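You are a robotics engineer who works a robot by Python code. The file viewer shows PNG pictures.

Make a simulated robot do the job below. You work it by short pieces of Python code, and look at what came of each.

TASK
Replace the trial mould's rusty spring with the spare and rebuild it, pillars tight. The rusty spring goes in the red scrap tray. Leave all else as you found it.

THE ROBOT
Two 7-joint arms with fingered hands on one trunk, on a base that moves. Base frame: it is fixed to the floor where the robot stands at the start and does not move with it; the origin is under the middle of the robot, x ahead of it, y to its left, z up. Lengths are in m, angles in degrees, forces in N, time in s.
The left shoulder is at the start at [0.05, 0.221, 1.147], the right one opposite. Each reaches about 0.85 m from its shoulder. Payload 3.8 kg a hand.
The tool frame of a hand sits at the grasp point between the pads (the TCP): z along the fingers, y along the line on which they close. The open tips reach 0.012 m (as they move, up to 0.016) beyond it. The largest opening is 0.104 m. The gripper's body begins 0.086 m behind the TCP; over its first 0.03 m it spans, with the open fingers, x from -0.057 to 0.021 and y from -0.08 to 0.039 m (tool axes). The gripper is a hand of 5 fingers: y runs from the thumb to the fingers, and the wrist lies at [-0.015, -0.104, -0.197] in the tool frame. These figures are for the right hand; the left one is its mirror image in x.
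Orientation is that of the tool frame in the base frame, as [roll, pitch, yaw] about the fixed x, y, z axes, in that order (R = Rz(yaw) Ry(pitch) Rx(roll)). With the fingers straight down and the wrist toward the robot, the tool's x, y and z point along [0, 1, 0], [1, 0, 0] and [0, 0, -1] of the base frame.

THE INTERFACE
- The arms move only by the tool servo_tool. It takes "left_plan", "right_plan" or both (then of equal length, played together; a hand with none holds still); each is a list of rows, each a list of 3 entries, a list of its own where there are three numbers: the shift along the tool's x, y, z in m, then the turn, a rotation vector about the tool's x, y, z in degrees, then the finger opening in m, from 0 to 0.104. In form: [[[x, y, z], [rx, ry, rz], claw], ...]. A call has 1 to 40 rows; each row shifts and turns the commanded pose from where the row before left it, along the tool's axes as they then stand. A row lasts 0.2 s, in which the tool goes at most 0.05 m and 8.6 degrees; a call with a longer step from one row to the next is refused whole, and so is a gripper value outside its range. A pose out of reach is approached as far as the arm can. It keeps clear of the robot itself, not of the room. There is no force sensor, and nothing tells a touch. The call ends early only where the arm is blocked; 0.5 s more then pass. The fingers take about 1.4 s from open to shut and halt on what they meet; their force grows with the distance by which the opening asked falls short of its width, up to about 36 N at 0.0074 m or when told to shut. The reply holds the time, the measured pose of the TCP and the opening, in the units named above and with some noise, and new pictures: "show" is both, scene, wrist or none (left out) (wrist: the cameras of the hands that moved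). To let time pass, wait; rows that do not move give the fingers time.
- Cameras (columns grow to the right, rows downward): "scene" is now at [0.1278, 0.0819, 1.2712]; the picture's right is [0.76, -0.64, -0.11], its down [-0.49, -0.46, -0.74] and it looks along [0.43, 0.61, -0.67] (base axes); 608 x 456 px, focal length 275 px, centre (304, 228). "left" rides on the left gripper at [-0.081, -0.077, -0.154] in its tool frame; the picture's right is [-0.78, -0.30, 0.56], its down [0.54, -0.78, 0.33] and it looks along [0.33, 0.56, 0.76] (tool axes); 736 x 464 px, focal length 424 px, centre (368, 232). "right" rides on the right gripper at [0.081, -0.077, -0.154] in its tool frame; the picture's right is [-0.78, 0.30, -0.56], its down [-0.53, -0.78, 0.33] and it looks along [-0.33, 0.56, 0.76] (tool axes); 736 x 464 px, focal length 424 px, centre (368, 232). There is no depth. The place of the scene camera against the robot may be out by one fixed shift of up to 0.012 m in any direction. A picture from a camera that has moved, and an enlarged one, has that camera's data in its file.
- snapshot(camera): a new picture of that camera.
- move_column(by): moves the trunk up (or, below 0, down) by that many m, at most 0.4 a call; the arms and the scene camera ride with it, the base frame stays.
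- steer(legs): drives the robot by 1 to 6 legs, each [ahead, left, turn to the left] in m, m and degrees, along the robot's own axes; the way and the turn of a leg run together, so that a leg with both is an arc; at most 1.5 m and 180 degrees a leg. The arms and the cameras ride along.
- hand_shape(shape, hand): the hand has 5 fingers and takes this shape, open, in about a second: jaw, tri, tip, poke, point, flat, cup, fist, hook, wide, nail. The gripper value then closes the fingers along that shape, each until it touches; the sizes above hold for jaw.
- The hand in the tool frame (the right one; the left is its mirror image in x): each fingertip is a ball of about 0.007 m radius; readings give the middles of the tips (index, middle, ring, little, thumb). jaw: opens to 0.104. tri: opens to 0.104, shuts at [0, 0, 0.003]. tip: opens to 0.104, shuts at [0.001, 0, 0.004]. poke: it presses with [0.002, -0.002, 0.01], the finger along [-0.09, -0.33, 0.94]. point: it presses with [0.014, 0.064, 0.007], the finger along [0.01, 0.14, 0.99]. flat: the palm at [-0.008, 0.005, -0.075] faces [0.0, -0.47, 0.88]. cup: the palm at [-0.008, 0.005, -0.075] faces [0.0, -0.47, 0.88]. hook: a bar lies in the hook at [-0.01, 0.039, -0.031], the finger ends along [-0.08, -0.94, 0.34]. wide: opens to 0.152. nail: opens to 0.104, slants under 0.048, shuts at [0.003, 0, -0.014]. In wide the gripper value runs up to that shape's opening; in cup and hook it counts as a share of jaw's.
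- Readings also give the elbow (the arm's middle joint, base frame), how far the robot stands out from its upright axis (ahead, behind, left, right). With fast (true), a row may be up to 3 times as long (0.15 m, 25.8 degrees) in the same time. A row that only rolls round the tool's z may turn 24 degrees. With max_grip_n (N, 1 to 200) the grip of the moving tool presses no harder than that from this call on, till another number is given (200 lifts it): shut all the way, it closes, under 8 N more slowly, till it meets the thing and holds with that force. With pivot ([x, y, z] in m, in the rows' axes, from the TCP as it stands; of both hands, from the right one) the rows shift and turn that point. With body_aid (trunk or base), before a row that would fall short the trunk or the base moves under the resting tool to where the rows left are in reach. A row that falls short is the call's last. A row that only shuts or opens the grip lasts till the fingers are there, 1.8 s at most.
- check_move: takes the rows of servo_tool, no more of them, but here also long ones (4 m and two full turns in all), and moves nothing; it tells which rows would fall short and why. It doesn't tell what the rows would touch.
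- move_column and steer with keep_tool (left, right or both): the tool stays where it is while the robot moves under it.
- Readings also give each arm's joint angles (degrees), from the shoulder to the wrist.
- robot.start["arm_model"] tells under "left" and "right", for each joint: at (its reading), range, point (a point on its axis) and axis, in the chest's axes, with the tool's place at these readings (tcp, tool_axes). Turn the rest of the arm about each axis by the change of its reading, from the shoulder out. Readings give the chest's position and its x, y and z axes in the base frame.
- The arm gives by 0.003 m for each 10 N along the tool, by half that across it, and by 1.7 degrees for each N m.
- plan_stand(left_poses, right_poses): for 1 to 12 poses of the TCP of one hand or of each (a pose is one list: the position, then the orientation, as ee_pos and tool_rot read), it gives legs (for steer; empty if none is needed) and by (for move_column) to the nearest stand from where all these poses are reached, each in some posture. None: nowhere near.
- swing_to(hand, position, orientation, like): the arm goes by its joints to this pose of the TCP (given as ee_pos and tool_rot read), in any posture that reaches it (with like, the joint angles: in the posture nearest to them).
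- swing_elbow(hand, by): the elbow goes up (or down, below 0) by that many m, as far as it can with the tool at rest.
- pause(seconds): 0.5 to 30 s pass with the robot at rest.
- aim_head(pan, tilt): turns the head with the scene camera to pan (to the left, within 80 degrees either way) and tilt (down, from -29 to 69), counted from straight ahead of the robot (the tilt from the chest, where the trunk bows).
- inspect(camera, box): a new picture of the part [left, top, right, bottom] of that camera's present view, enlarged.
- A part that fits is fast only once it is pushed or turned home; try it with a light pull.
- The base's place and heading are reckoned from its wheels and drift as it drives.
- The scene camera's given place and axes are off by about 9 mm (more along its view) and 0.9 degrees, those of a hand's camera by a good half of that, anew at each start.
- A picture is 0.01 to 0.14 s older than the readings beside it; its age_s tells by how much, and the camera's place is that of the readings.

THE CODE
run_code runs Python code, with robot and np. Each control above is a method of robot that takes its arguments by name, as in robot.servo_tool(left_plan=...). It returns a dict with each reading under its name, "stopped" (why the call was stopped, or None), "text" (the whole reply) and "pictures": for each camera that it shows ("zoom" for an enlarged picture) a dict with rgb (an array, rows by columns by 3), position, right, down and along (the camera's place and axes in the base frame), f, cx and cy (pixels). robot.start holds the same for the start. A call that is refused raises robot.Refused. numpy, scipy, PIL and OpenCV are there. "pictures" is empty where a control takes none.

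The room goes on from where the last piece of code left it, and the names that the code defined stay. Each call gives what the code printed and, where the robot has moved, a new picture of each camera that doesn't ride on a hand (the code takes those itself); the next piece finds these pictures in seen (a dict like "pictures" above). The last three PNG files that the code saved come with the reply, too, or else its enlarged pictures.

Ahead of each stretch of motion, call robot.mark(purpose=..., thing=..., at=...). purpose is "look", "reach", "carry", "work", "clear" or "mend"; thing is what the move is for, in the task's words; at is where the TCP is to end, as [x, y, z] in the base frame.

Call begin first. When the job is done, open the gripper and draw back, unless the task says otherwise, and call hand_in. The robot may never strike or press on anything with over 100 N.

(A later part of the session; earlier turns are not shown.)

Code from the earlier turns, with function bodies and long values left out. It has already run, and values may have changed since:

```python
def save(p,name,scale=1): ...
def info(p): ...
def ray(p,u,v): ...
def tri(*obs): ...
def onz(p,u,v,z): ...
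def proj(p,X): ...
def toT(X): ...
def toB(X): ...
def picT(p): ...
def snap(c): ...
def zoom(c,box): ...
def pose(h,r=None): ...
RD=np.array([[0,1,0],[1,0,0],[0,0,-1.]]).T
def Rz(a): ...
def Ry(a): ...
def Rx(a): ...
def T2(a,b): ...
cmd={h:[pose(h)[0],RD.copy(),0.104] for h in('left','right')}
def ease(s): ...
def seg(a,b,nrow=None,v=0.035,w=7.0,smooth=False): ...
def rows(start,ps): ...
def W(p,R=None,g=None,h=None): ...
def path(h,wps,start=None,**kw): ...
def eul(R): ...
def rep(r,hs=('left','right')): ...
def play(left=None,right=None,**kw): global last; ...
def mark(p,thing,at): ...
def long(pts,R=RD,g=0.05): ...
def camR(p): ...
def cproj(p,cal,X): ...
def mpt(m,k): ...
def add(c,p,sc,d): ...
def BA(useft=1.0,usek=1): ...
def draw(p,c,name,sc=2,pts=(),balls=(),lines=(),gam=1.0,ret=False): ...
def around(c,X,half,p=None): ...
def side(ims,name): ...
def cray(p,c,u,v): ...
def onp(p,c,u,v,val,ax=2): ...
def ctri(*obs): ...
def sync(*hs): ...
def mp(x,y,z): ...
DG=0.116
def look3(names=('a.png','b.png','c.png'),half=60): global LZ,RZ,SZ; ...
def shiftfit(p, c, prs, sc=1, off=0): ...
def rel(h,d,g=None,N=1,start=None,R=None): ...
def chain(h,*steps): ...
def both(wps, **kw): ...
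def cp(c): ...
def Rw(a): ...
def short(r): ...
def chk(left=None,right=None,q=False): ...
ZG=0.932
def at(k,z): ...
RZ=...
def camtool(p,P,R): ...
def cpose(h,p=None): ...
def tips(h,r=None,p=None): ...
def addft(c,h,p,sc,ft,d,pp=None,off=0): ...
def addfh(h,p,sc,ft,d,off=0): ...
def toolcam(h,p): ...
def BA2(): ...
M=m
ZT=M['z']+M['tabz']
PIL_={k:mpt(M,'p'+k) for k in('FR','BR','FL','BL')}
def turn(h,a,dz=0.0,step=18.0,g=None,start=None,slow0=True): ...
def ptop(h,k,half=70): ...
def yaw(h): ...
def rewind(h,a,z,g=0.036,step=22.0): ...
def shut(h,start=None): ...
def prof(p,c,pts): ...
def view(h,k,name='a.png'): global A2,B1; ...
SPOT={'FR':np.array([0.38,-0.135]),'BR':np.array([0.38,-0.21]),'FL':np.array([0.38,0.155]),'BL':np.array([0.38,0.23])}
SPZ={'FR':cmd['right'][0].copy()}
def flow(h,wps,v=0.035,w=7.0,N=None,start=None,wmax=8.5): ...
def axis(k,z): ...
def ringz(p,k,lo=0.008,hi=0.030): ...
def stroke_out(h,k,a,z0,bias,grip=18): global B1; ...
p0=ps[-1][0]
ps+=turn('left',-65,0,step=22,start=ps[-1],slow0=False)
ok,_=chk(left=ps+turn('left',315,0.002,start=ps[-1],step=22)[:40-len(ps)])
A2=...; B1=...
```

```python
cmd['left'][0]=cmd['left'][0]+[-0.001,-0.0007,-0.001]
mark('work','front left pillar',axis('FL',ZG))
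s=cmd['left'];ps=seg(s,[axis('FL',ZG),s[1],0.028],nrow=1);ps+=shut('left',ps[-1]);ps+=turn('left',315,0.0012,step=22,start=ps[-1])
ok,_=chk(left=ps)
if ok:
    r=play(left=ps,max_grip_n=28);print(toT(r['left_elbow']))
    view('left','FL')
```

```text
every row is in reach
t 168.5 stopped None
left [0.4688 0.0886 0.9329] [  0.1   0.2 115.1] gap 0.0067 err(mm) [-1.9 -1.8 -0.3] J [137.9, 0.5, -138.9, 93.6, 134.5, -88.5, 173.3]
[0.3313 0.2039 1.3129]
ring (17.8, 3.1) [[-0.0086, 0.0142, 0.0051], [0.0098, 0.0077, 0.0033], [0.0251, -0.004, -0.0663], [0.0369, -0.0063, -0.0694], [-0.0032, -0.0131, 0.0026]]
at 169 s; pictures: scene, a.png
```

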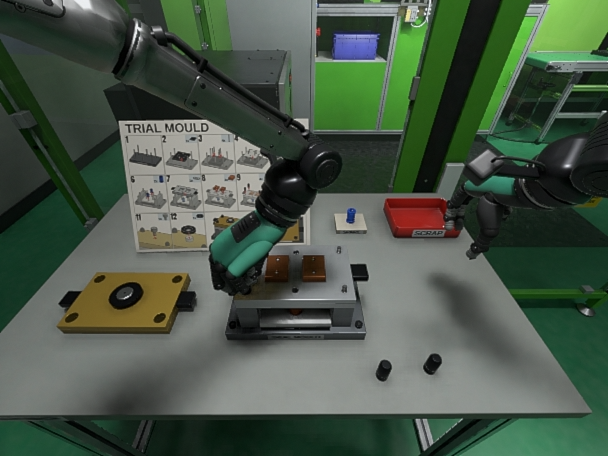

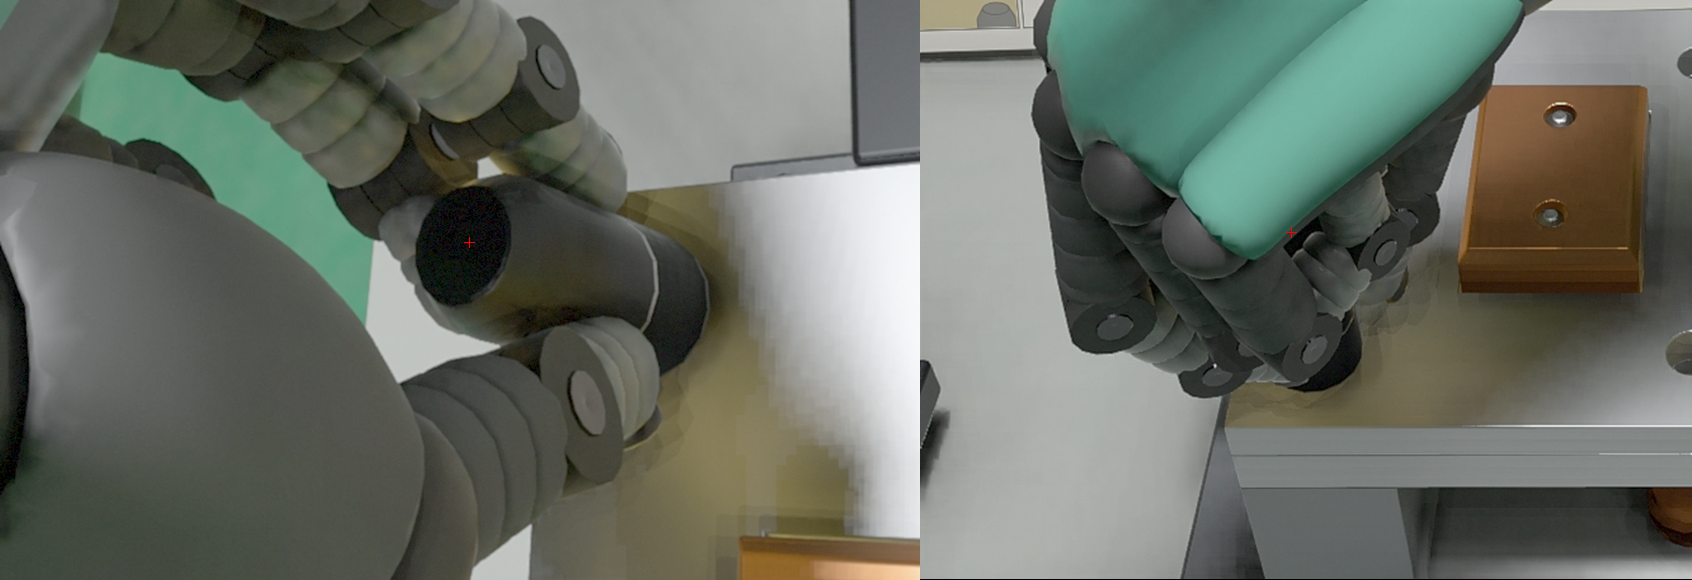

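```python
def stroke_out2(h,k,back,a,z0,bias,grip=18):
    global B1
    ps=rewind(h,-back,z0,g=0.033)
    r=play(**{h:ps})
    B1=around('scene',at(k,0.93),38);z=ringz(B1,k,lo=0.012);print('ring before stroke',z)
    ps=shut(h);ps+=turn(h,a,bias,step=22,start=ps[-1])
    r=play(**{h:ps},max_grip_n=grip)
    return r
mark('work','front left pillar',axis('FL',ZG))
r=stroke_out2('left','FL',330,320,ZG+0.0011,0.0012)
draw(B1,'scene','a.png',1.5,gam=.6,pts=[PIL_['FL']])
```

```text
t 173.8 stopped None
left [0.4702 0.0909 0.9335] [  0.2  -0.1 144.9] gap 0.0332 err(mm) [-0.5  0.6  0.4] J [109.3, 19.3, -107.1, 84.8, 119.4, -110.7, -151.1]
ring before stroke (23.8, 2.2)
t 178.5 stopped None
left [0.47   0.0897 0.9339] [ -0.3   0.  105.2] gap 0.0099 err(mm) [-0.7 -0.7 -0.4] J [132.4, 7.6, -130.0, 97.3, 120.5, -93.8, 172.9]
at 179 s; pictures: scene, a.png
```

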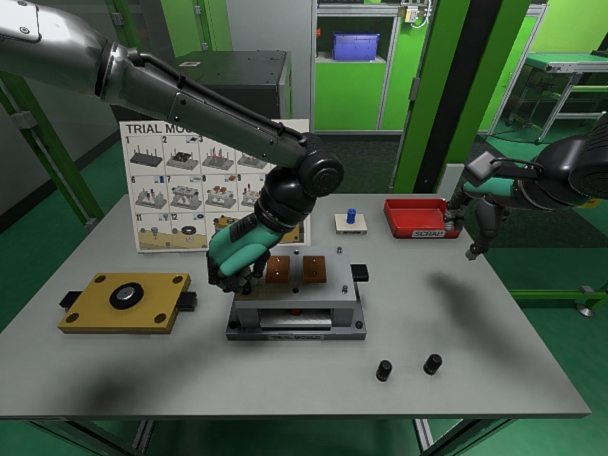

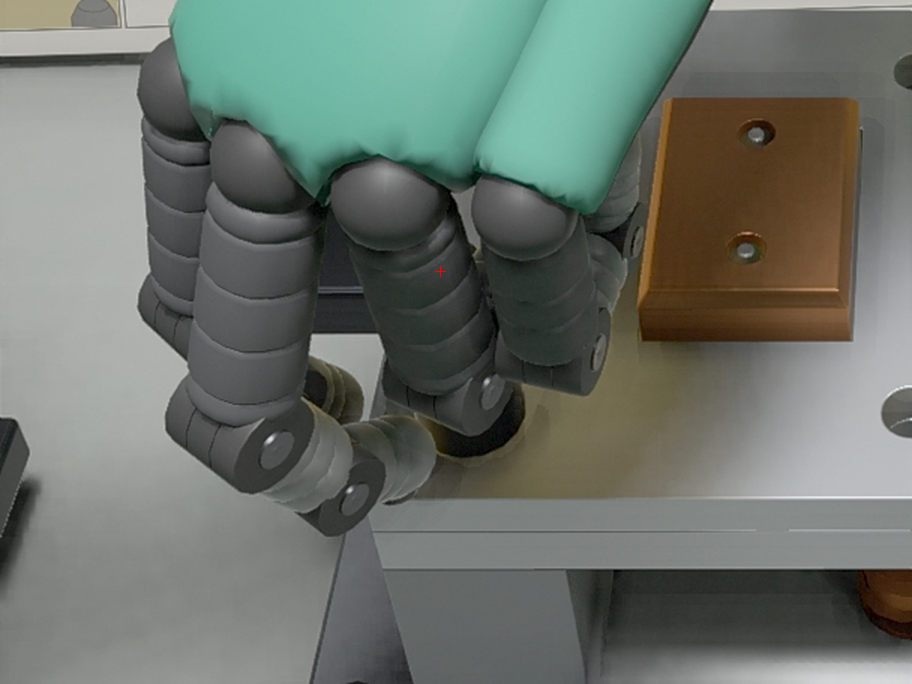

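```python
for i in range(2,5):
    r=stroke_out('left','FL',320,ZG+0.0011*i,0.0012 if i<4 else 0.0055)
    if r['stopped']:break
view('left','FL')
```

```text
t 188.2 stopped None
left [0.4691 0.0911 0.9365] [ -0.3  -0.2 105. ] gap 0.0118 err(mm) [-1.6  0.7  1.1] J [132.6, 7.8, -129.7, 97.2, 120.3, -94.4, 172.6]
t 197.9 stopped None
left [0.4686 0.0889 0.9368] [  0.    0.  105.2] gap 0.0112 err(mm) [-2.  -1.5  0.3] J [131.7, 7.7, -129.6, 96.7, 120.4, -94.5, 172.7]
t 207.5 stopped None
left [0.4689 0.0899 0.9423] [ -0.2  -0.4 105. ] gap 0.0098 err(mm) [-1.8 -0.4  0.4] J [132.3, 8.4, -128.6, 97.0, 119.9, -95.8, 172.7]
ring (24.0, 26.4) [[-0.0092, 0.0121, 0.0048], [0.0089, 0.0109, 0.0042], [0.0246, -0.0046, -0.0656], [0.0361, -0.0066, -0.0699], [0.0002, -0.0142, 0.0017]]
at 208 s; pictures: scene, a.png
```

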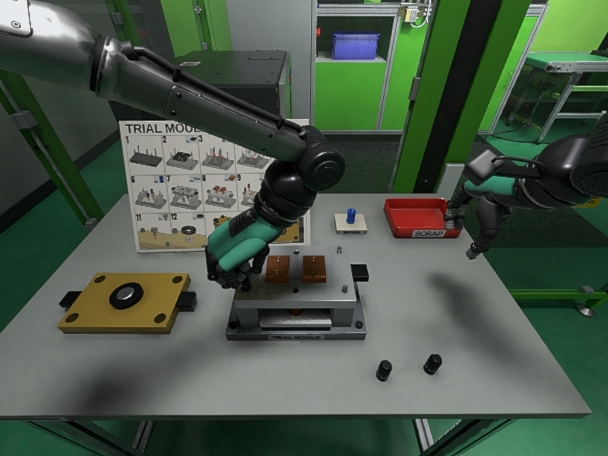

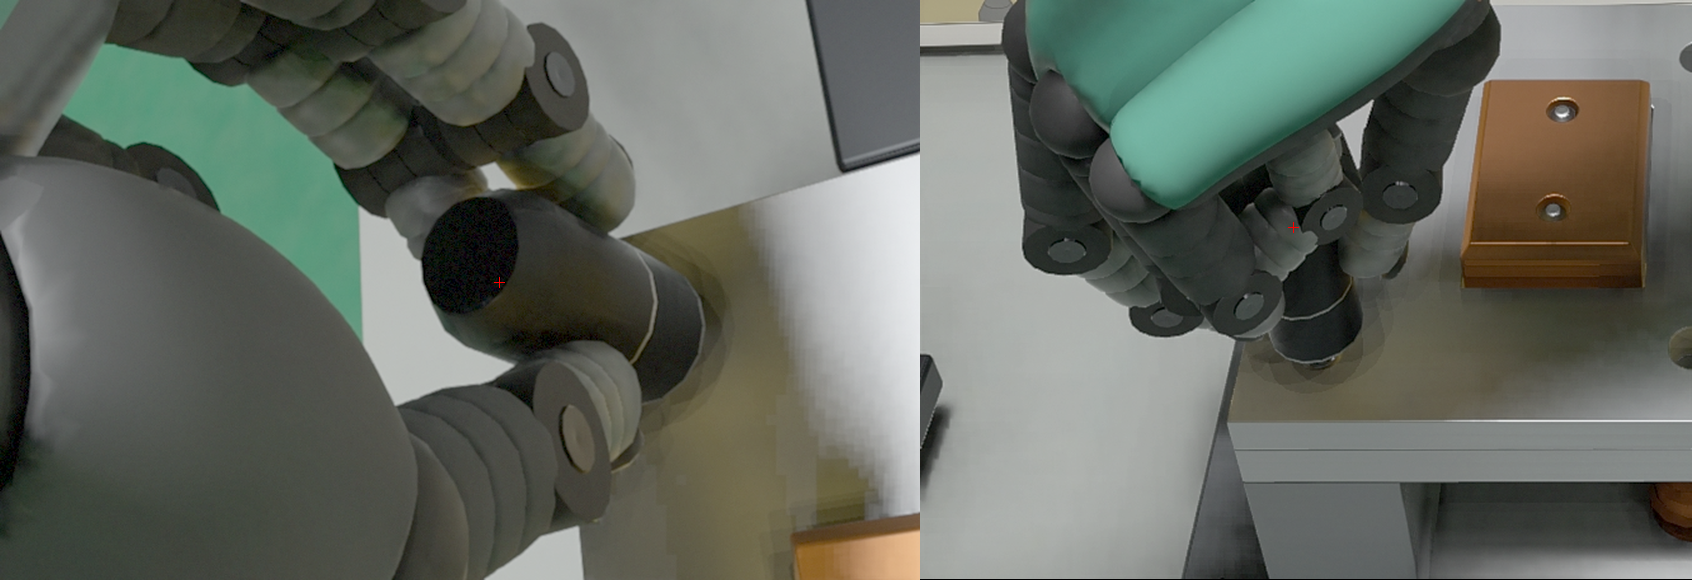

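```python
SPOT['FL']=np.array([0.39,0.155]);SPOT['BL']=np.array([0.39,0.235])
p0=cmd['left'][0]
mark('carry','front left pillar',np.r_[SPOT['FL'],0.8233])
ps=flow('left',[(p0+[0,0,0.022],Rw(102),None),((0.43,0.125,0.96),Rw(88),None),((*SPOT['FL'],0.885),Rw(73),None),((*SPOT['FL'],0.835),Rw(70),None)],v=0.03,w=8)
ps+=rel('left',(0,0,-0.0117),None,3,start=ps[-1])
ok,_=chk(left=ps)
if ok:
    A0=A2
    r=play(left=ps)
    A2=zoom('left',[246,230,446,400]);print(cpose('left',A2)[0])
    side([draw(A0,'left',0,1.25,gam=.5,ret=1),draw(A2,'left',0,1.25,gam=.5,ret=1,pts=[np.r_[SPOT['FL'],ZT+0.0416]])],'a.png')
```

```text
every row is in reach
t 210.6 stopped None
left [0.389  0.1556 0.8252] [-0.2 -0.3 69.9] gap 0.0113 err(mm) [-1.   0.6  1.9] J [120.5, 23.6, -133.1, 130.3, 78.6, -88.4, 172.7]
[0.3904 0.1549 0.8249]
at 211 s; pictures: scene, a.png
```

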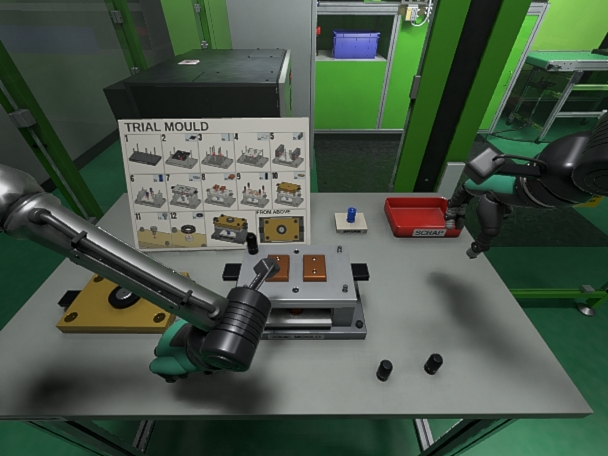

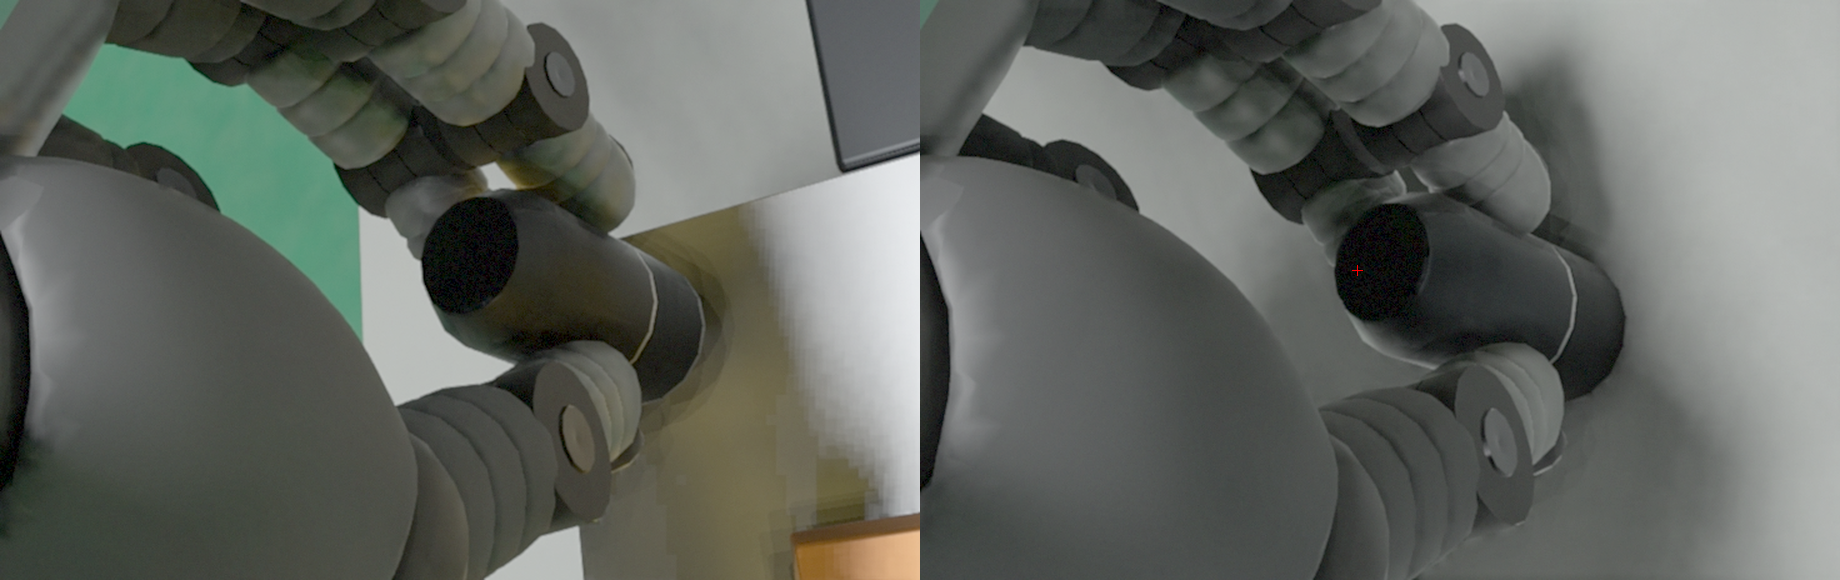

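```python
SPZ['FL']=cmd['left'][0].copy()
mark('clear','front left pillar',cmd['left'][0]+[0,0,0.045])
ps=chain('left',((0,0,0.001),0.02,1),((0,0,0),0.03,1),((0,0,0),0.04,1))
p0=ps[-1][0]
ps+=flow('left',[(p0+[0,0,0.044],Rw(68),None),((0.43,0.15,0.945),Rw(40),None),((0.50,0.12,0.985),Rw(-10),None),(axis('BL',0.978),Rw(-55),None),(axis('BL',ZG),Rw(-90),None)],v=0.04,w=8,start=ps[-1])
ps2=turn('left',-115,0,step=22,start=ps[-1],slow0=False)
print(len(ps),len(ps2))
ok,_=chk(left=ps+ps2)
if ok:
    r=play(left=ps[:6])
    mark('reach','back left pillar',axis('BL',ZG))
    r=play(left=ps[6:]+ps2);print(toT(r['left_elbow']))
    A2=zoom('left',[246,230,446,400]);B1=around('scene',at('BL',0.93),38);print(cpose('left',A2)[0])
    side([draw(A2,'left',0,1.25,gam=.5,ret=1,pts=[PIL_['BL']]),draw(B1,'scene',0,1.27,gam=.6,pts=[PIL_['BL']],ret=1)],'a.png')
```

```text
26 7
every row is in reach
t 213.5 stopped None
left [0.3962 0.1529 0.9059] [ 0.1  0.1 57.9] gap 0.0378 err(mm) [-2.6 -1.2  2. ] J [128.3, 34.0, -123.8, 137.7, 80.0, -95.2, 155.8]
t 219.4 stopped None
left [0.5619 0.0898 0.932 ] [ -0.2  -0.2 154.9] gap 0.0378 err(mm) [ 1.6 -0.7  0. ] J [105.5, 5.6, -110.5, 49.3, 119.0, -116.0, -162.9]
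[0.3832 0.2231 1.1747]
[0.5612 0.0898 0.9313]
at 219 s; pictures: scene, a.png
```

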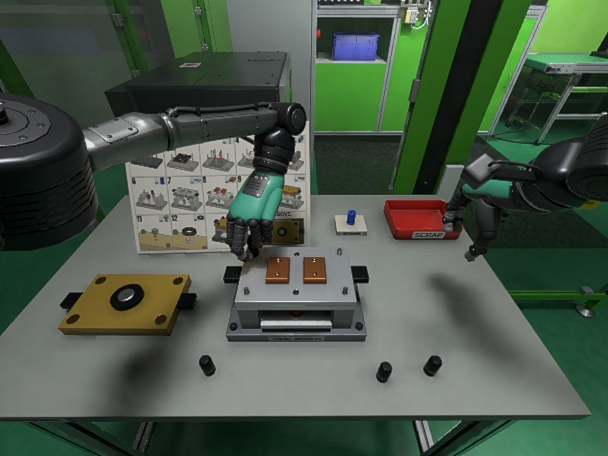

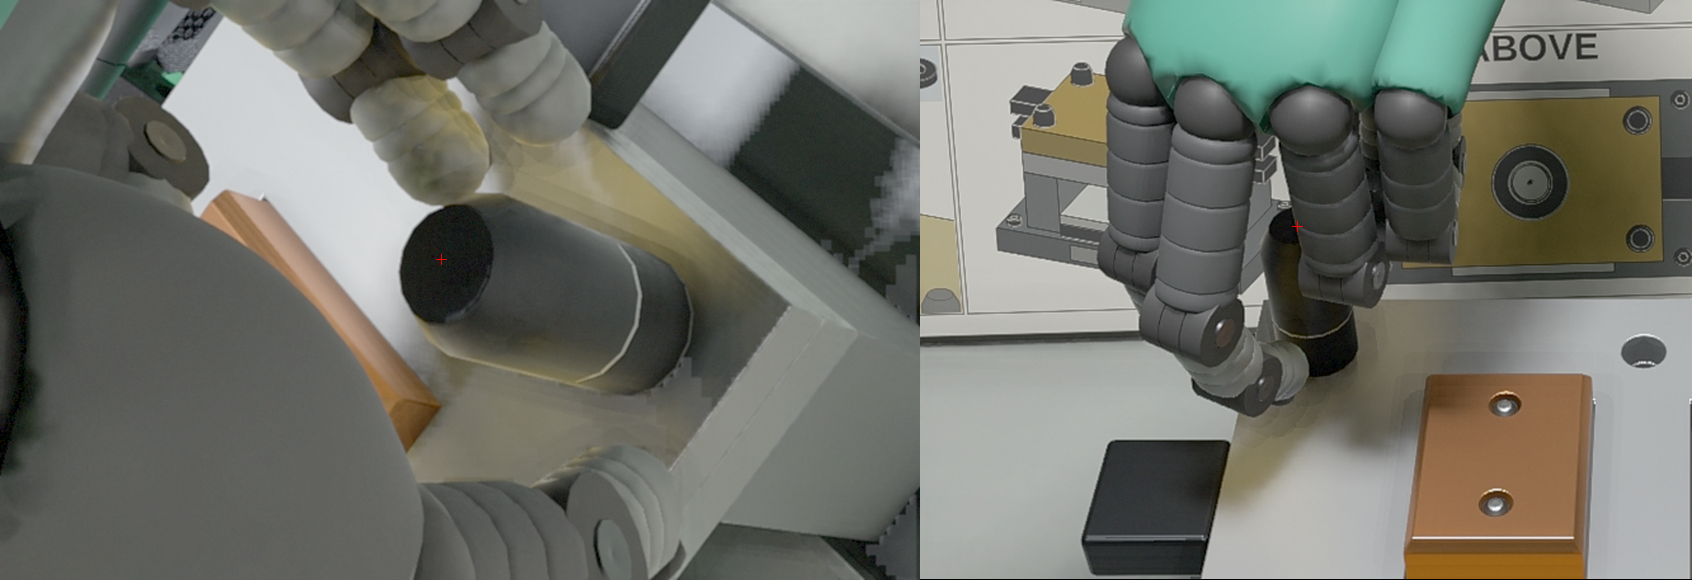

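```python
mark('work','back left pillar',axis('BL',ZG))
ps=shut('left');ps+=turn('left',318,0.0012,step=22,start=ps[-1])
ok,_=chk(left=ps)
if ok:
    r=play(left=ps,max_grip_n=28);print(ringz(around('scene',at('BL',0.93),38),'BL',lo=0.012))
    for i in range(1,5):
        r=stroke_out('left','BL',318,ZG+0.0011*i,0.0012 if i<4 else 0.0055)
        print(ringz(B1,'BL',lo=0.0135))
        if r['stopped']:break
    view('left','BL')
```

```text
every row is in reach
t 224.3 stopped None
left [0.5547 0.0889 0.9306] [  0.2  -0.1 112.6] gap 0.0001 err(mm) [-5.6 -1.6 -2.6] J [114.4, 6.3, -118.9, 68.8, 108.0, -108.6, 166.7]
(18.9, 1.8)
t 233.8 stopped None
left [0.5594 0.0884 0.9355] [  0.2   0.  112.8] gap 0.0113 err(mm) [-0.9 -2.1  1.2] J [116.2, 5.3, -121.1, 68.0, 110.2, -107.5, 165.7]
(15.9, 16.2)
t 243.9 stopped None
left [0.5576 0.0889 0.9369] [  0.2  -0.2 113. ] gap 0.0117 err(mm) [-2.8 -1.6  1.5] J [115.3, 5.7, -119.6, 68.0, 109.1, -108.6, 166.2]
(17.1, 10.8)
t 253.9 stopped None
left [0.5594 0.0902 0.938 ] [ -0.1  -0.1 112.9] gap 0.0112 err(mm) [-1.  -0.3  1.5] J [115.4, 5.7, -120.0, 68.0, 108.9, -108.2, 166.0]
(18.1, 17.0)
t 263.5 stopped None
left [0.5594 0.0896 0.9426] [  0.    0.1 113.4] gap 0.0112 err(mm) [-0.9 -0.9  0.7] J [117.5, 5.6, -121.0, 68.4, 111.1, -108.0, 166.0]
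(24.1, 16.9)
ring (24.1, 17.0) [[-0.0091, 0.0137, 0.0045], [0.0082, 0.0129, 0.004], [0.025, -0.0054, -0.066], [0.0369, -0.005, -0.0709], [-0.0026, -0.0135, 0.0018]]
at 263 s; pictures: scene, a.png
```

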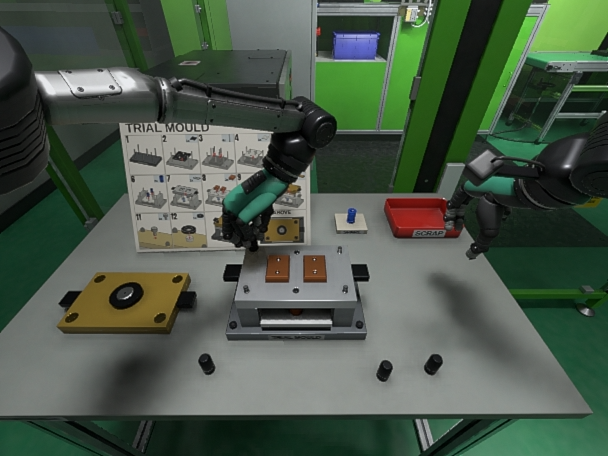

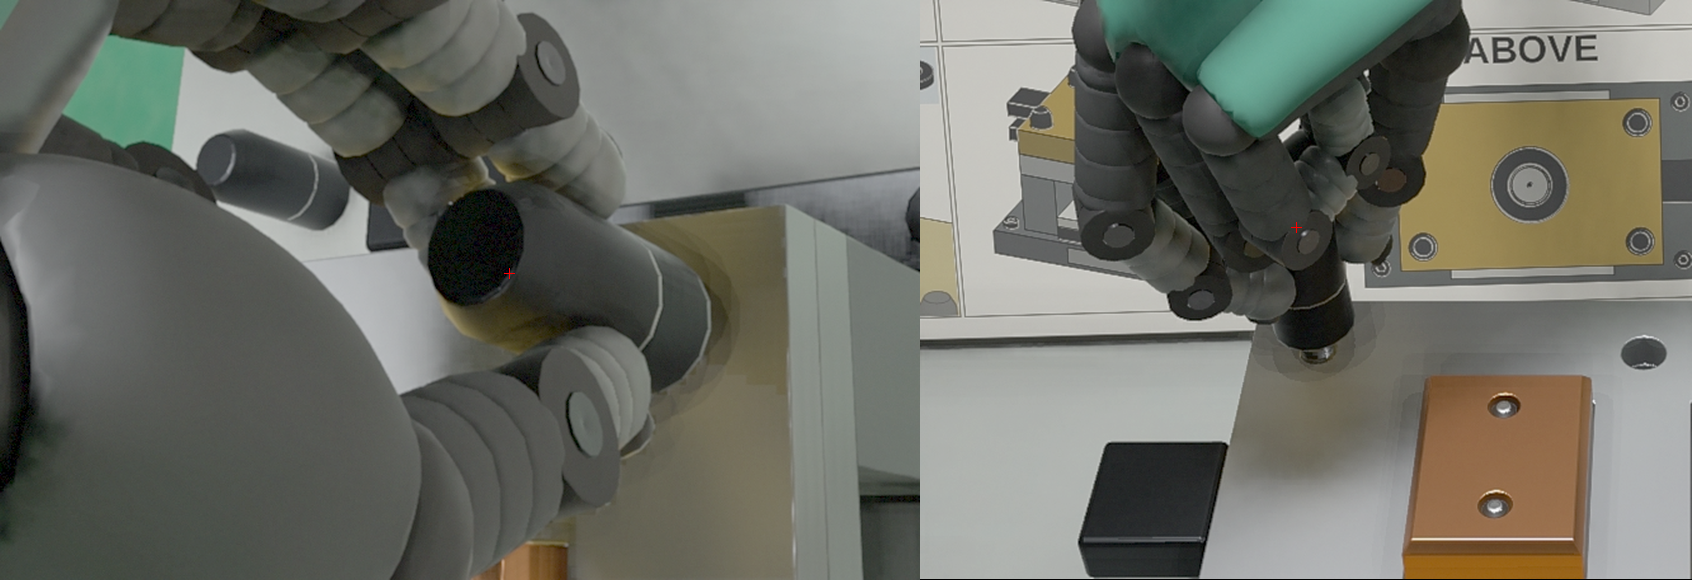

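```python
p0=cmd['left'][0]
mark('carry','back left pillar',np.r_[SPOT['BL'],0.8237])
ps=flow('left',[(p0+[0,0,0.022],Rw(110),None),((0.50,0.17,0.97),Rw(92),None),((0.40,0.23,0.895),Rw(76),None),((*SPOT['BL'],0.8355),Rw(72),None)],v=0.032,w=8)
ps+=rel('left',(0,0,-0.0118),None,3,start=ps[-1])
ok,_=chk(left=ps)
if ok:
    A0=A2
    r=play(left=ps)
    A2=zoom('left',[246,230,446,400]);print(cpose('left',A2)[0])
    side([draw(A0,'left',0,1.25,gam=.5,ret=1),draw(A2,'left',0,1.25,gam=.5,ret=1,pts=[np.r_[SPOT['BL'],ZT+0.0416]])],'a.png')
```

```text
every row is in reach
t 267.1 stopped None
left [0.3914 0.234  0.8272] [ 0.2 -0.2 72.1] gap 0.0107 err(mm) [ 1.4 -1.   3.5] J [108.8, 50.1, -126.9, 134.7, 60.9, -99.9, 159.7]
[0.3911 0.2351 0.8274]
at 267 s; pictures: scene, a.png
```

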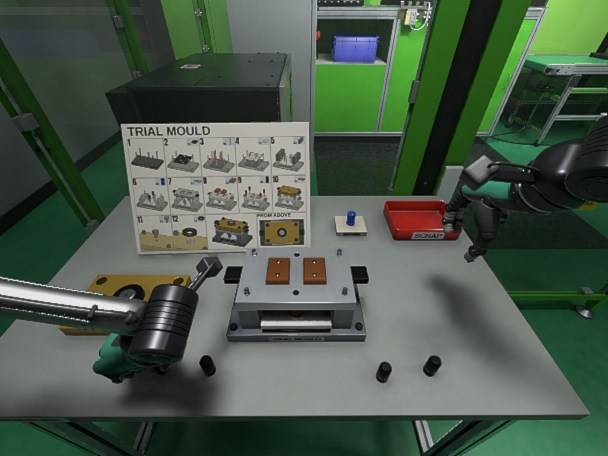

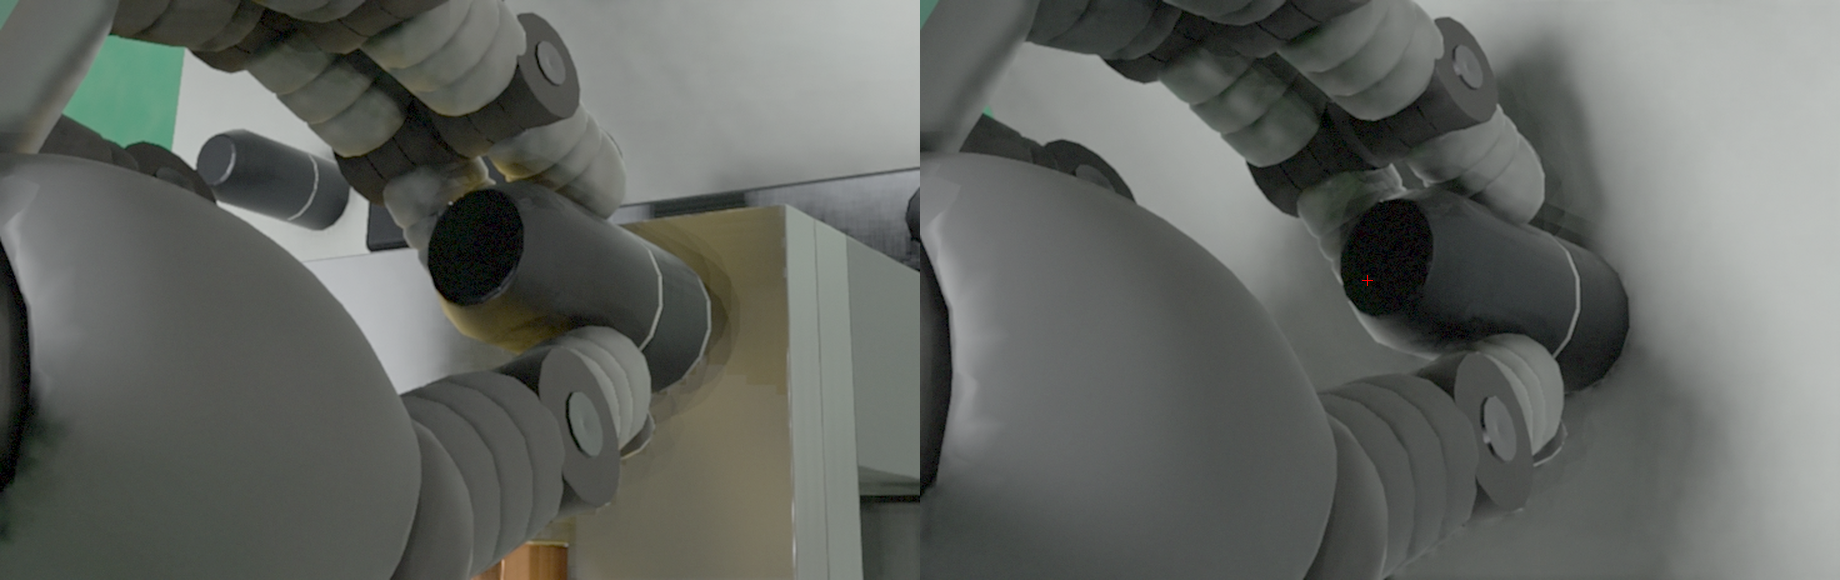

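```python
SPZ['BL']=cmd['left'][0].copy()
mark('clear','back left pillar',(0.512,0.16,0.975))
ps=chain('left',((0,0,0.0015),0.02,1),((0,0,0),0.03,1),((0,0,0),0.04,1))
p0=ps[-1][0]
ps+=flow('left',[(p0+[0,0,0.042],Rw(72),None),((0.47,0.205,0.935),Rw(45),None),((0.512,0.16,0.975),Rw(0),0.05)],v=0.04,w=8,start=ps[-1])
pr=[cmd['right']]*(len(ps)-8)+flow('right',[((0.514,-0.145,0.975),Rw(0),0.05)],N=8)
ok,_=chk(left=ps,right=pr)
if ok:
    r=play(left=ps,right=pr)
    mark('reach','core plate of the trial mould',mp(0,-DG,0.9025))
    for h in cmd:
        r=robot.hand_shape(shape='jaw',hand=h);last=r;cmd[h][2]=0.104
    rep(r)
    SC=zoom('scene',[205,225,395,350]);draw(SC,'scene','a.png',2.5,gam=.7)
    LC=snap('left');RC_=snap('right')
    side([draw(zoom('left',[376,130,736,464]),'left',0,1.25,gam=.7,ret=1),draw(zoom('right',[0,130,360,464]),'right',0,1.25,gam=.7,ret=1)],'b.png')
    print(cpose('left',LC)[0]-cmd['left'][0],cpose('right',RC_)[0]-cmd['right'][0])
```

```text
every row is in reach
t 271.9 stopped None
left [0.512  0.1604 0.977 ] [ 0.1 -0.2 -0.1] gap 0.0484 err(mm) [0.  0.4 2. ] J [127.7, 59.2, -116.5, 129.5, 64.6, -67.8, 76.0]
right [ 0.5129 -0.1459  0.9765] [ 0.  -0.2  0.2] gap 0.0487 err(mm) [-1.1 -0.9  1.5] J [129.1, 55.9, -118.0, 129.0, -114.9, 67.3, -101.0]
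t 273.8 stopped None
left [0.5122 0.1606 0.9768] [ 0.1 -0.1 -0. ] gap 0.1018 err(mm) [0.2 0.6 1.8] J [127.7, 59.3, -116.5, 129.5, 64.6, -67.8, 76.1]
right [ 0.5129 -0.1457  0.9763] [ 0.1 -0.2  0.2] gap 0.1017 err(mm) [-1.1 -0.7  1.3] J [129.1, 56.0, -118.0, 129.0, -114.9, 67.2, -101.1]
[-0.0006 -0.0015  0.0011] [-0.0021 -0.0004  0.0008]
at 275 s; pictures: scene, a.png, b.png
```

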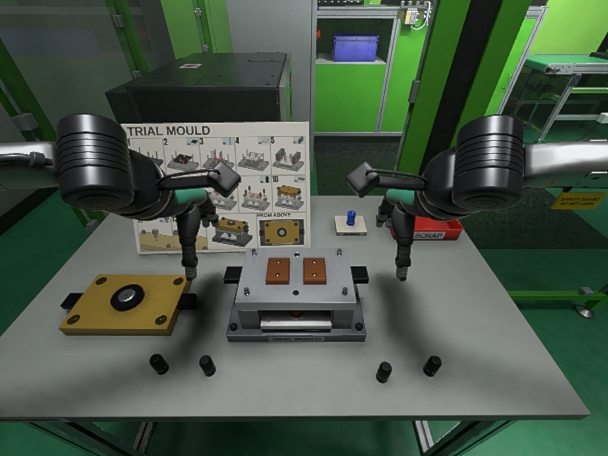

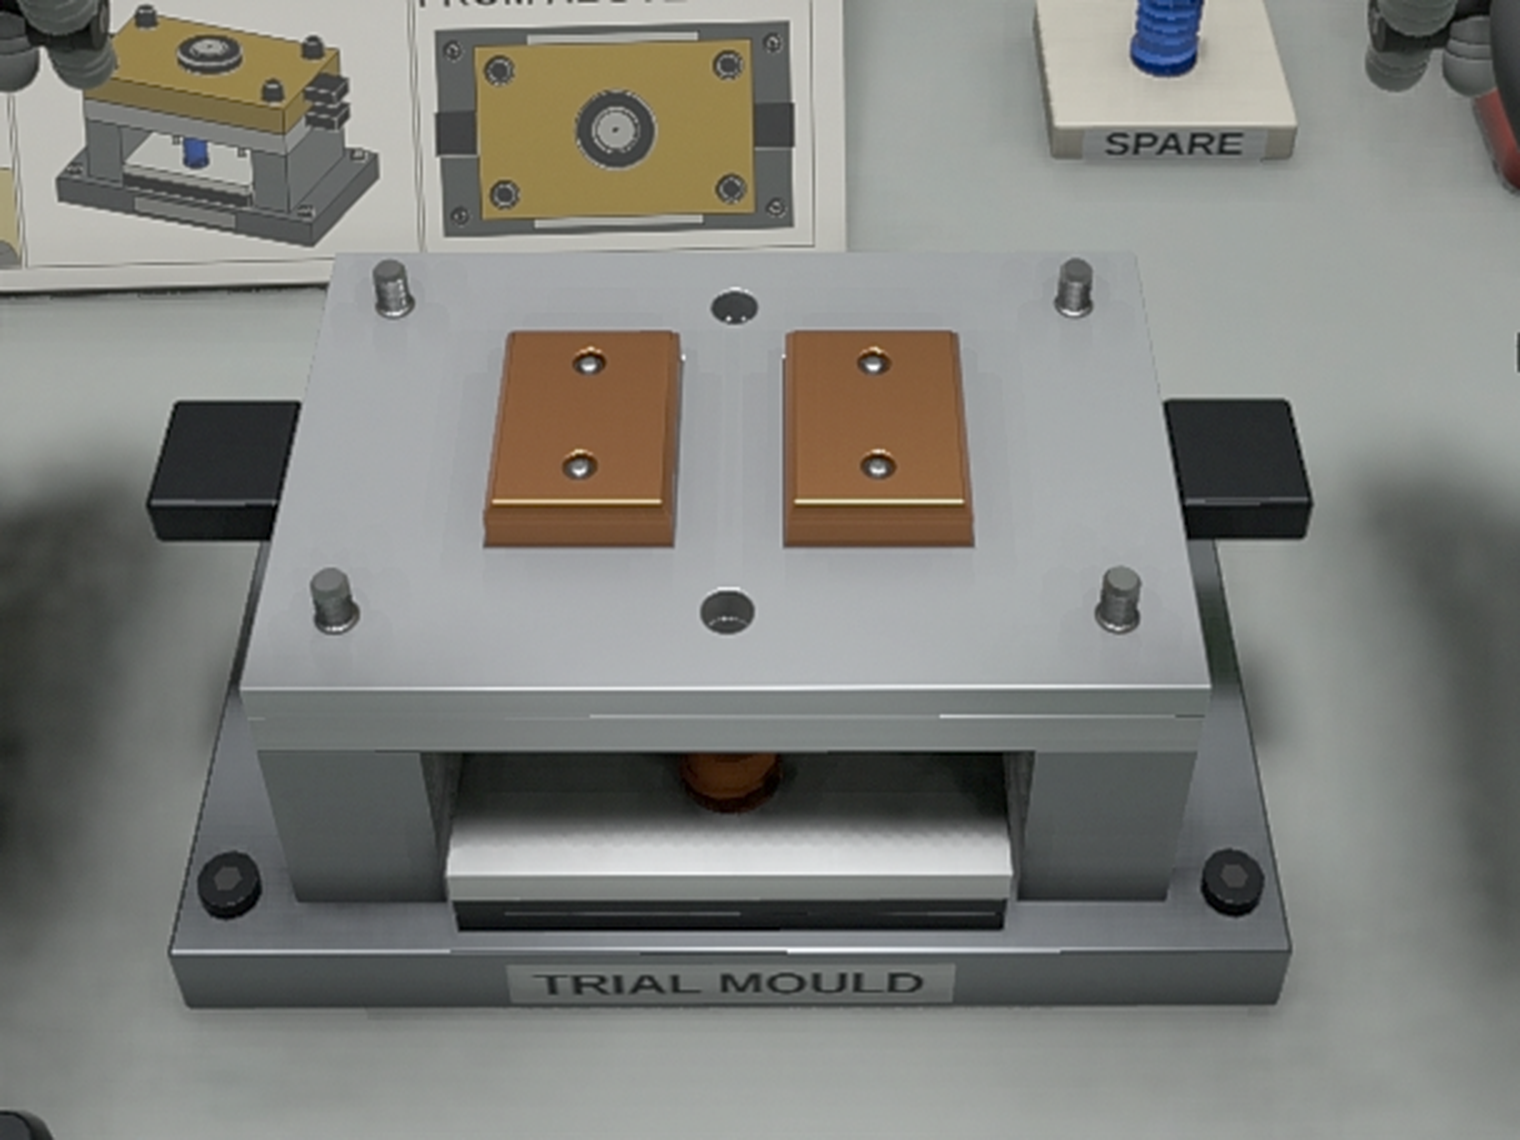

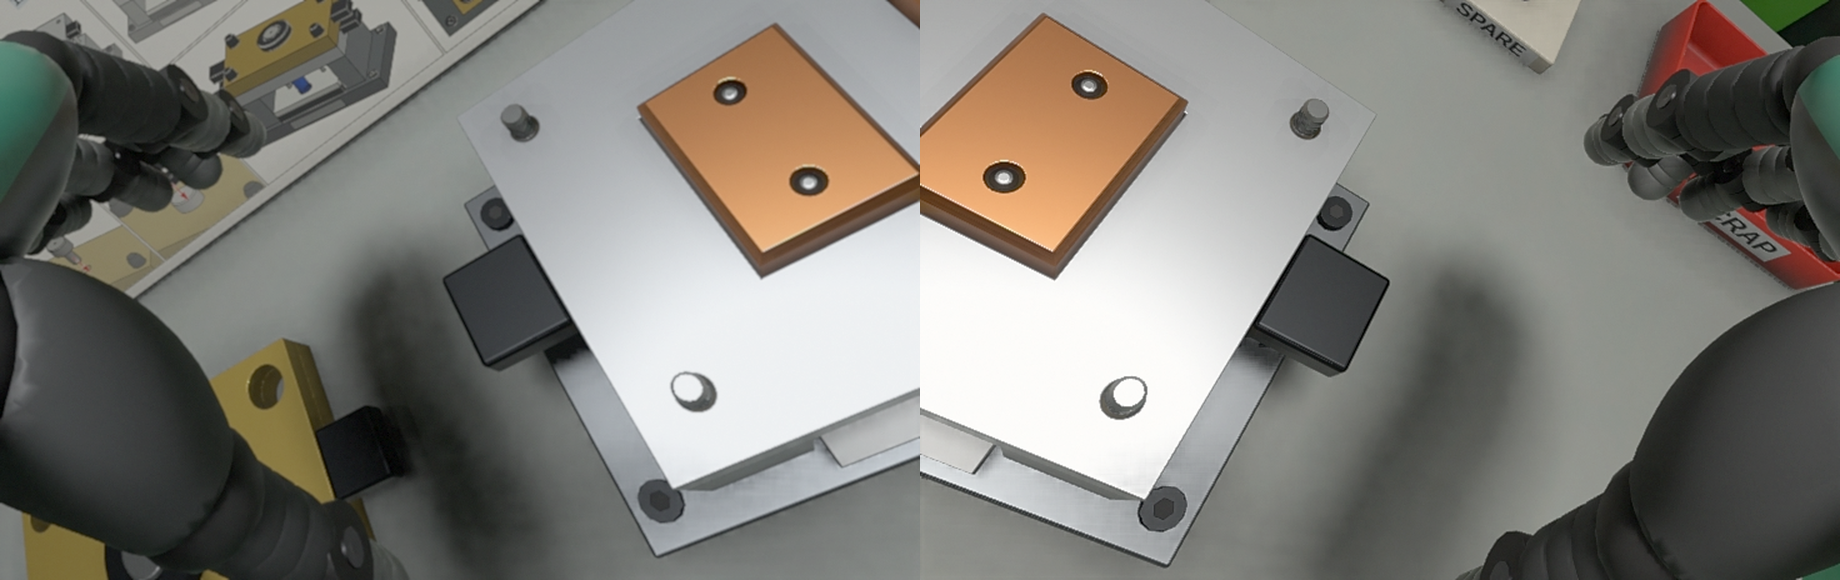

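```python
RM=Rz(M['yaw']);RG=RM@RD
cmd['right'][0]=cmd['right'][0]+[-0.001,-0.0004,0.0004];cmd['left'][0]=cmd['left'][0]+[0,-0.0002,0.0006]
DG=0.1155;ZK=0.9018
pl=flow('left',[(mp(0,DG+.003,0.94),RG,0.062),(mp(0,DG,ZK),RG,0.05)],N=7)
pr=flow('right',[(mp(0,-DG-.003,0.94),RG,0.062),(mp(0,-DG,ZK),RG,0.05)],N=7)
ex=lambda s:[[s[0]+np.array(d),s[1],0.05] for d in[(0,0,.06),(0,-.15,.06),(0,-.28,.05),(0,-.315,0),(0,-.315,-.085)]]
ok,_=chk(left=pl+ex(pl[-1]),right=pr+ex(pr[-1]))
if ok:
    r=play(left=pl,right=pr)
    look3()
    print(cpose('left',LZ)[0],cpose('right',RZ)[0],mp(0,DG,ZK),mp(0,-DG,ZK))
    SZ=zoom('scene',[195,200,405,350]);draw(SZ,'scene','b.png',2,gam=.7)
```

```text
every row is in reach
t 279.1 stopped None
left [0.5139 0.1235 0.9045] [ 0.1 -0.1 -0. ] gap 0.0463 err(mm) [-1.5 -1.5  2.7] J [118.0, 50.3, -119.2, 127.2, 52.5, -65.4, 88.2]
right [ 0.5157 -0.1043  0.9038] [ 0.1 -0.2  0.2] gap 0.0499 err(mm) [-0.2  1.7  2. ] J [120.8, 45.0, -121.8, 125.8, -126.1, 64.3, -87.7]
[0.5144 0.1225 0.904 ] [ 0.516  -0.103   0.9039] [0.5154 0.125  0.9018] [ 0.5159 -0.106   0.9018]
at 279 s; pictures: scene, a.png, b.png
```

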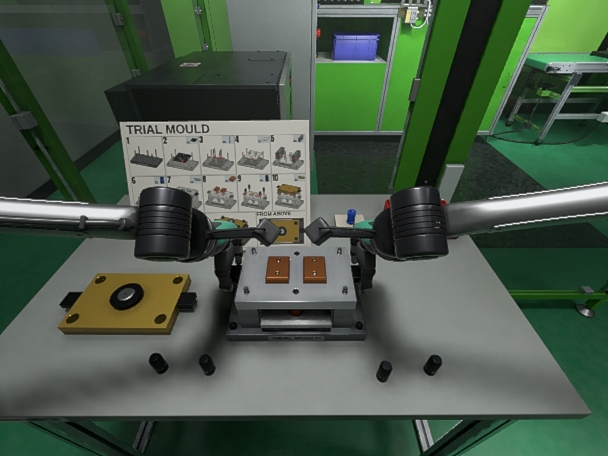

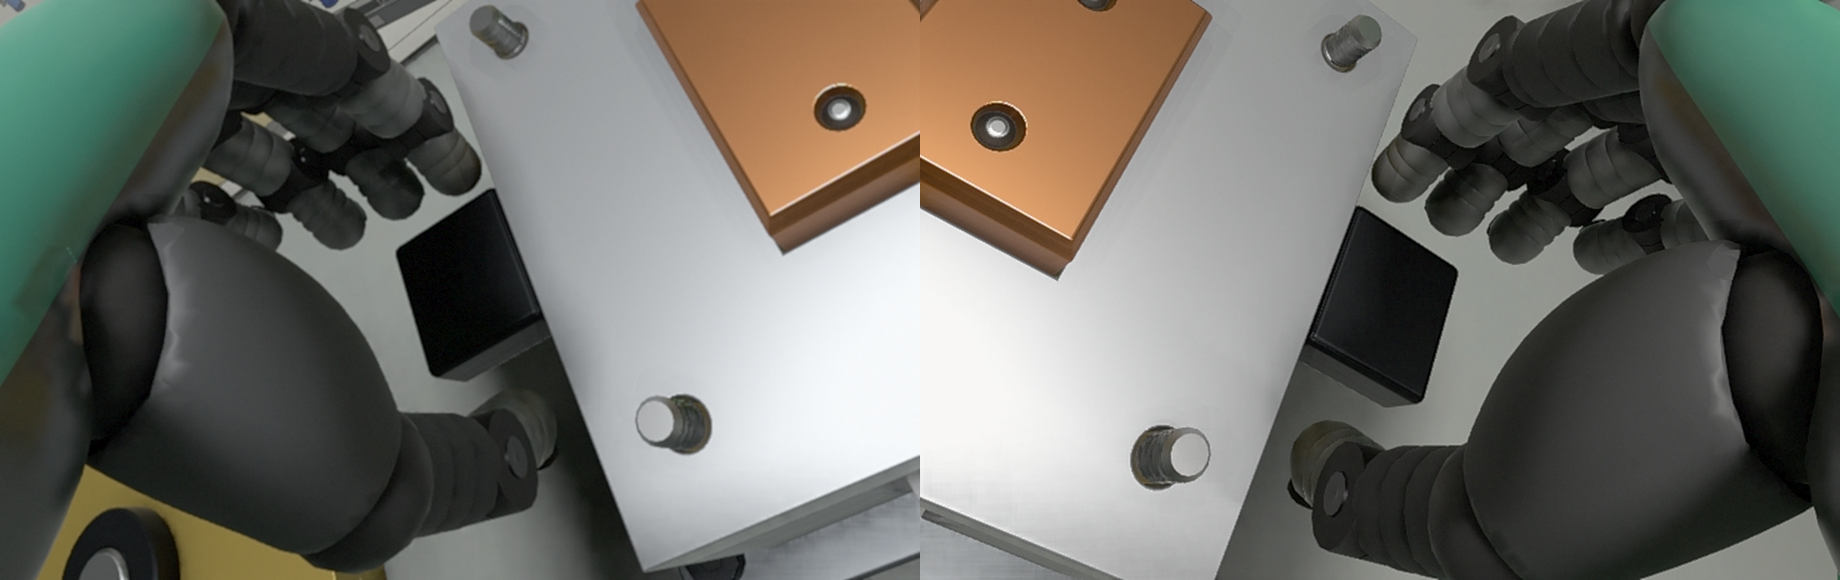

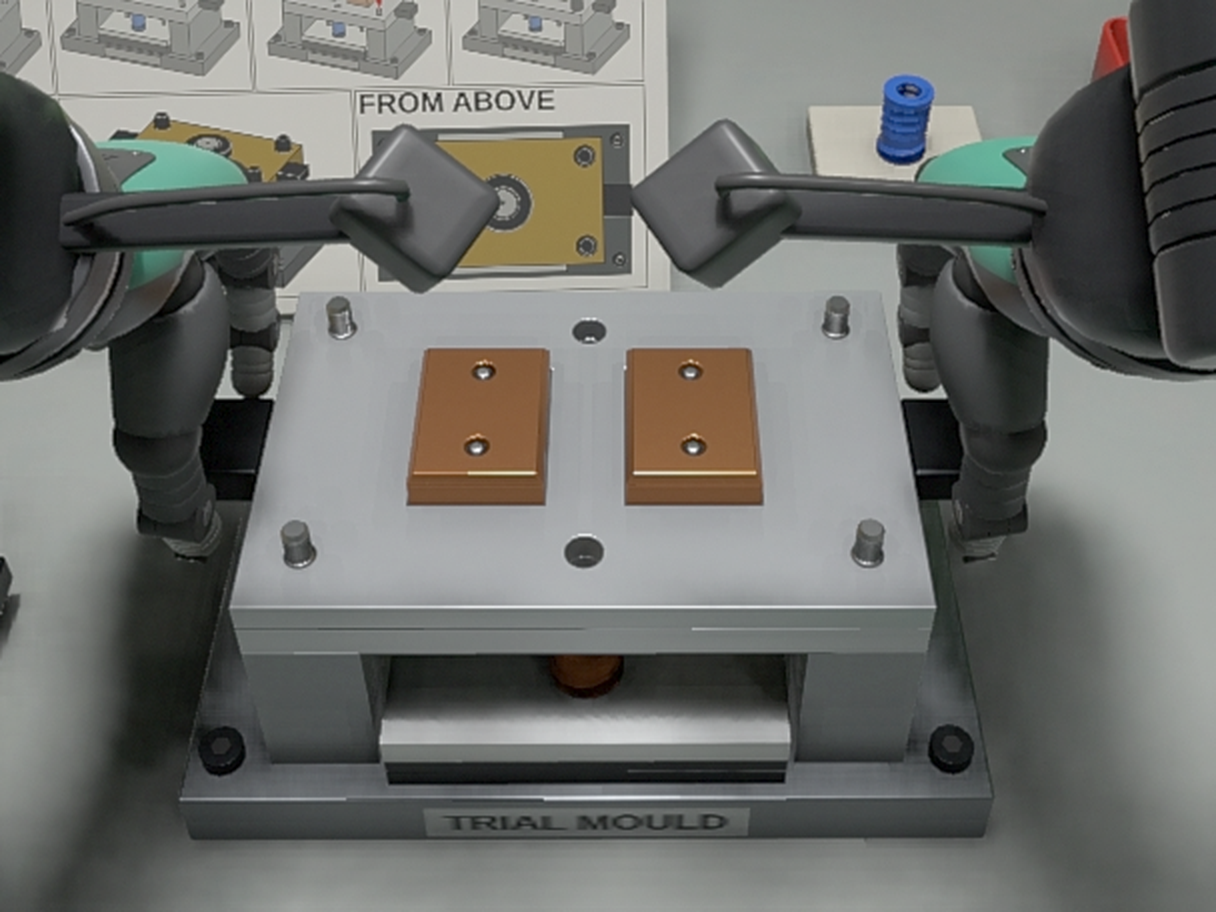

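```python
r=play(left=chain('left',((0.0008,0.0005,-0.0017),0.042,1),((0,0,0),0.0,1)),right=chain('right',((0,-0.0008,-0.0015),0.042,1),((0,0,0),0.0,1)),max_grip_n=200)
K0={h:cp(cmd[h]) for h in cmd};K0m={h:pose(h) for h in cmd}
look3(('a.png',));KL0,KR0=LZ,RZ
mark('carry','core plate of the trial mould',cmd['right'][0]+[0,0,0.016])
r=play(left=rel('left',(0,0,0.016),N=4),right=rel('right',(0,0,0.016),N=4))
print(r['left_fingertips'],r['right_fingertips'])
look3(('b.png',))
SZ=zoom('scene',[195,200,405,350]);draw(SZ,'scene','c.png',2,gam=.7)
```

```text
t 281.1 stopped None
left [0.5147 0.1243 0.9011] [-0.1 -0.3 -0.2] gap 0.0216 err(mm) [-1.5 -1.2  1. ] J [117.8, 50.5, -119.4, 127.2, 52.0, -65.1, 88.2]
right [ 0.5164 -0.1106  0.9018] [-0.  -0.3 -0.3] gap 0.0207 err(mm) [ 0.6 -3.8  1.5] J [120.7, 45.5, -122.1, 126.0, -126.5, 64.5, -87.5]
t 282.3 stopped None
left [0.5153 0.1263 0.9132] [ 0.1  0.5 -0.2] gap 0.0194 err(mm) [-1.   0.8 -2.9] J [118.8, 50.8, -118.1, 127.0, 55.1, -65.8, 86.2]
right [ 0.5169 -0.1079  0.911 ] [-0.1  0.   0. ] gap 0.0194 err(mm) [ 1.  -1.1 -5.3] J [121.9, 45.9, -121.1, 126.3, -124.3, 65.0, -89.1]
[[-0.0038, 0.02, 0.0035], [0.0125, 0.0197, 0.0045], [0.0273, 0.0128, -0.0004], [0.0431, 0.0143, -0.0119], [0.0017, -0.0193, 0.0032]] [[0.0094, 0.0188, 0.0058], [-0.0102, 0.02, 0.0052], [-0.0268, 0.0126, 0.0002], [-0.0427, 0.013, -0.0126], [0.0009, -0.0207, 0.0024]]
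at 282 s; pictures: scene, a.png, b.png, c.png
```

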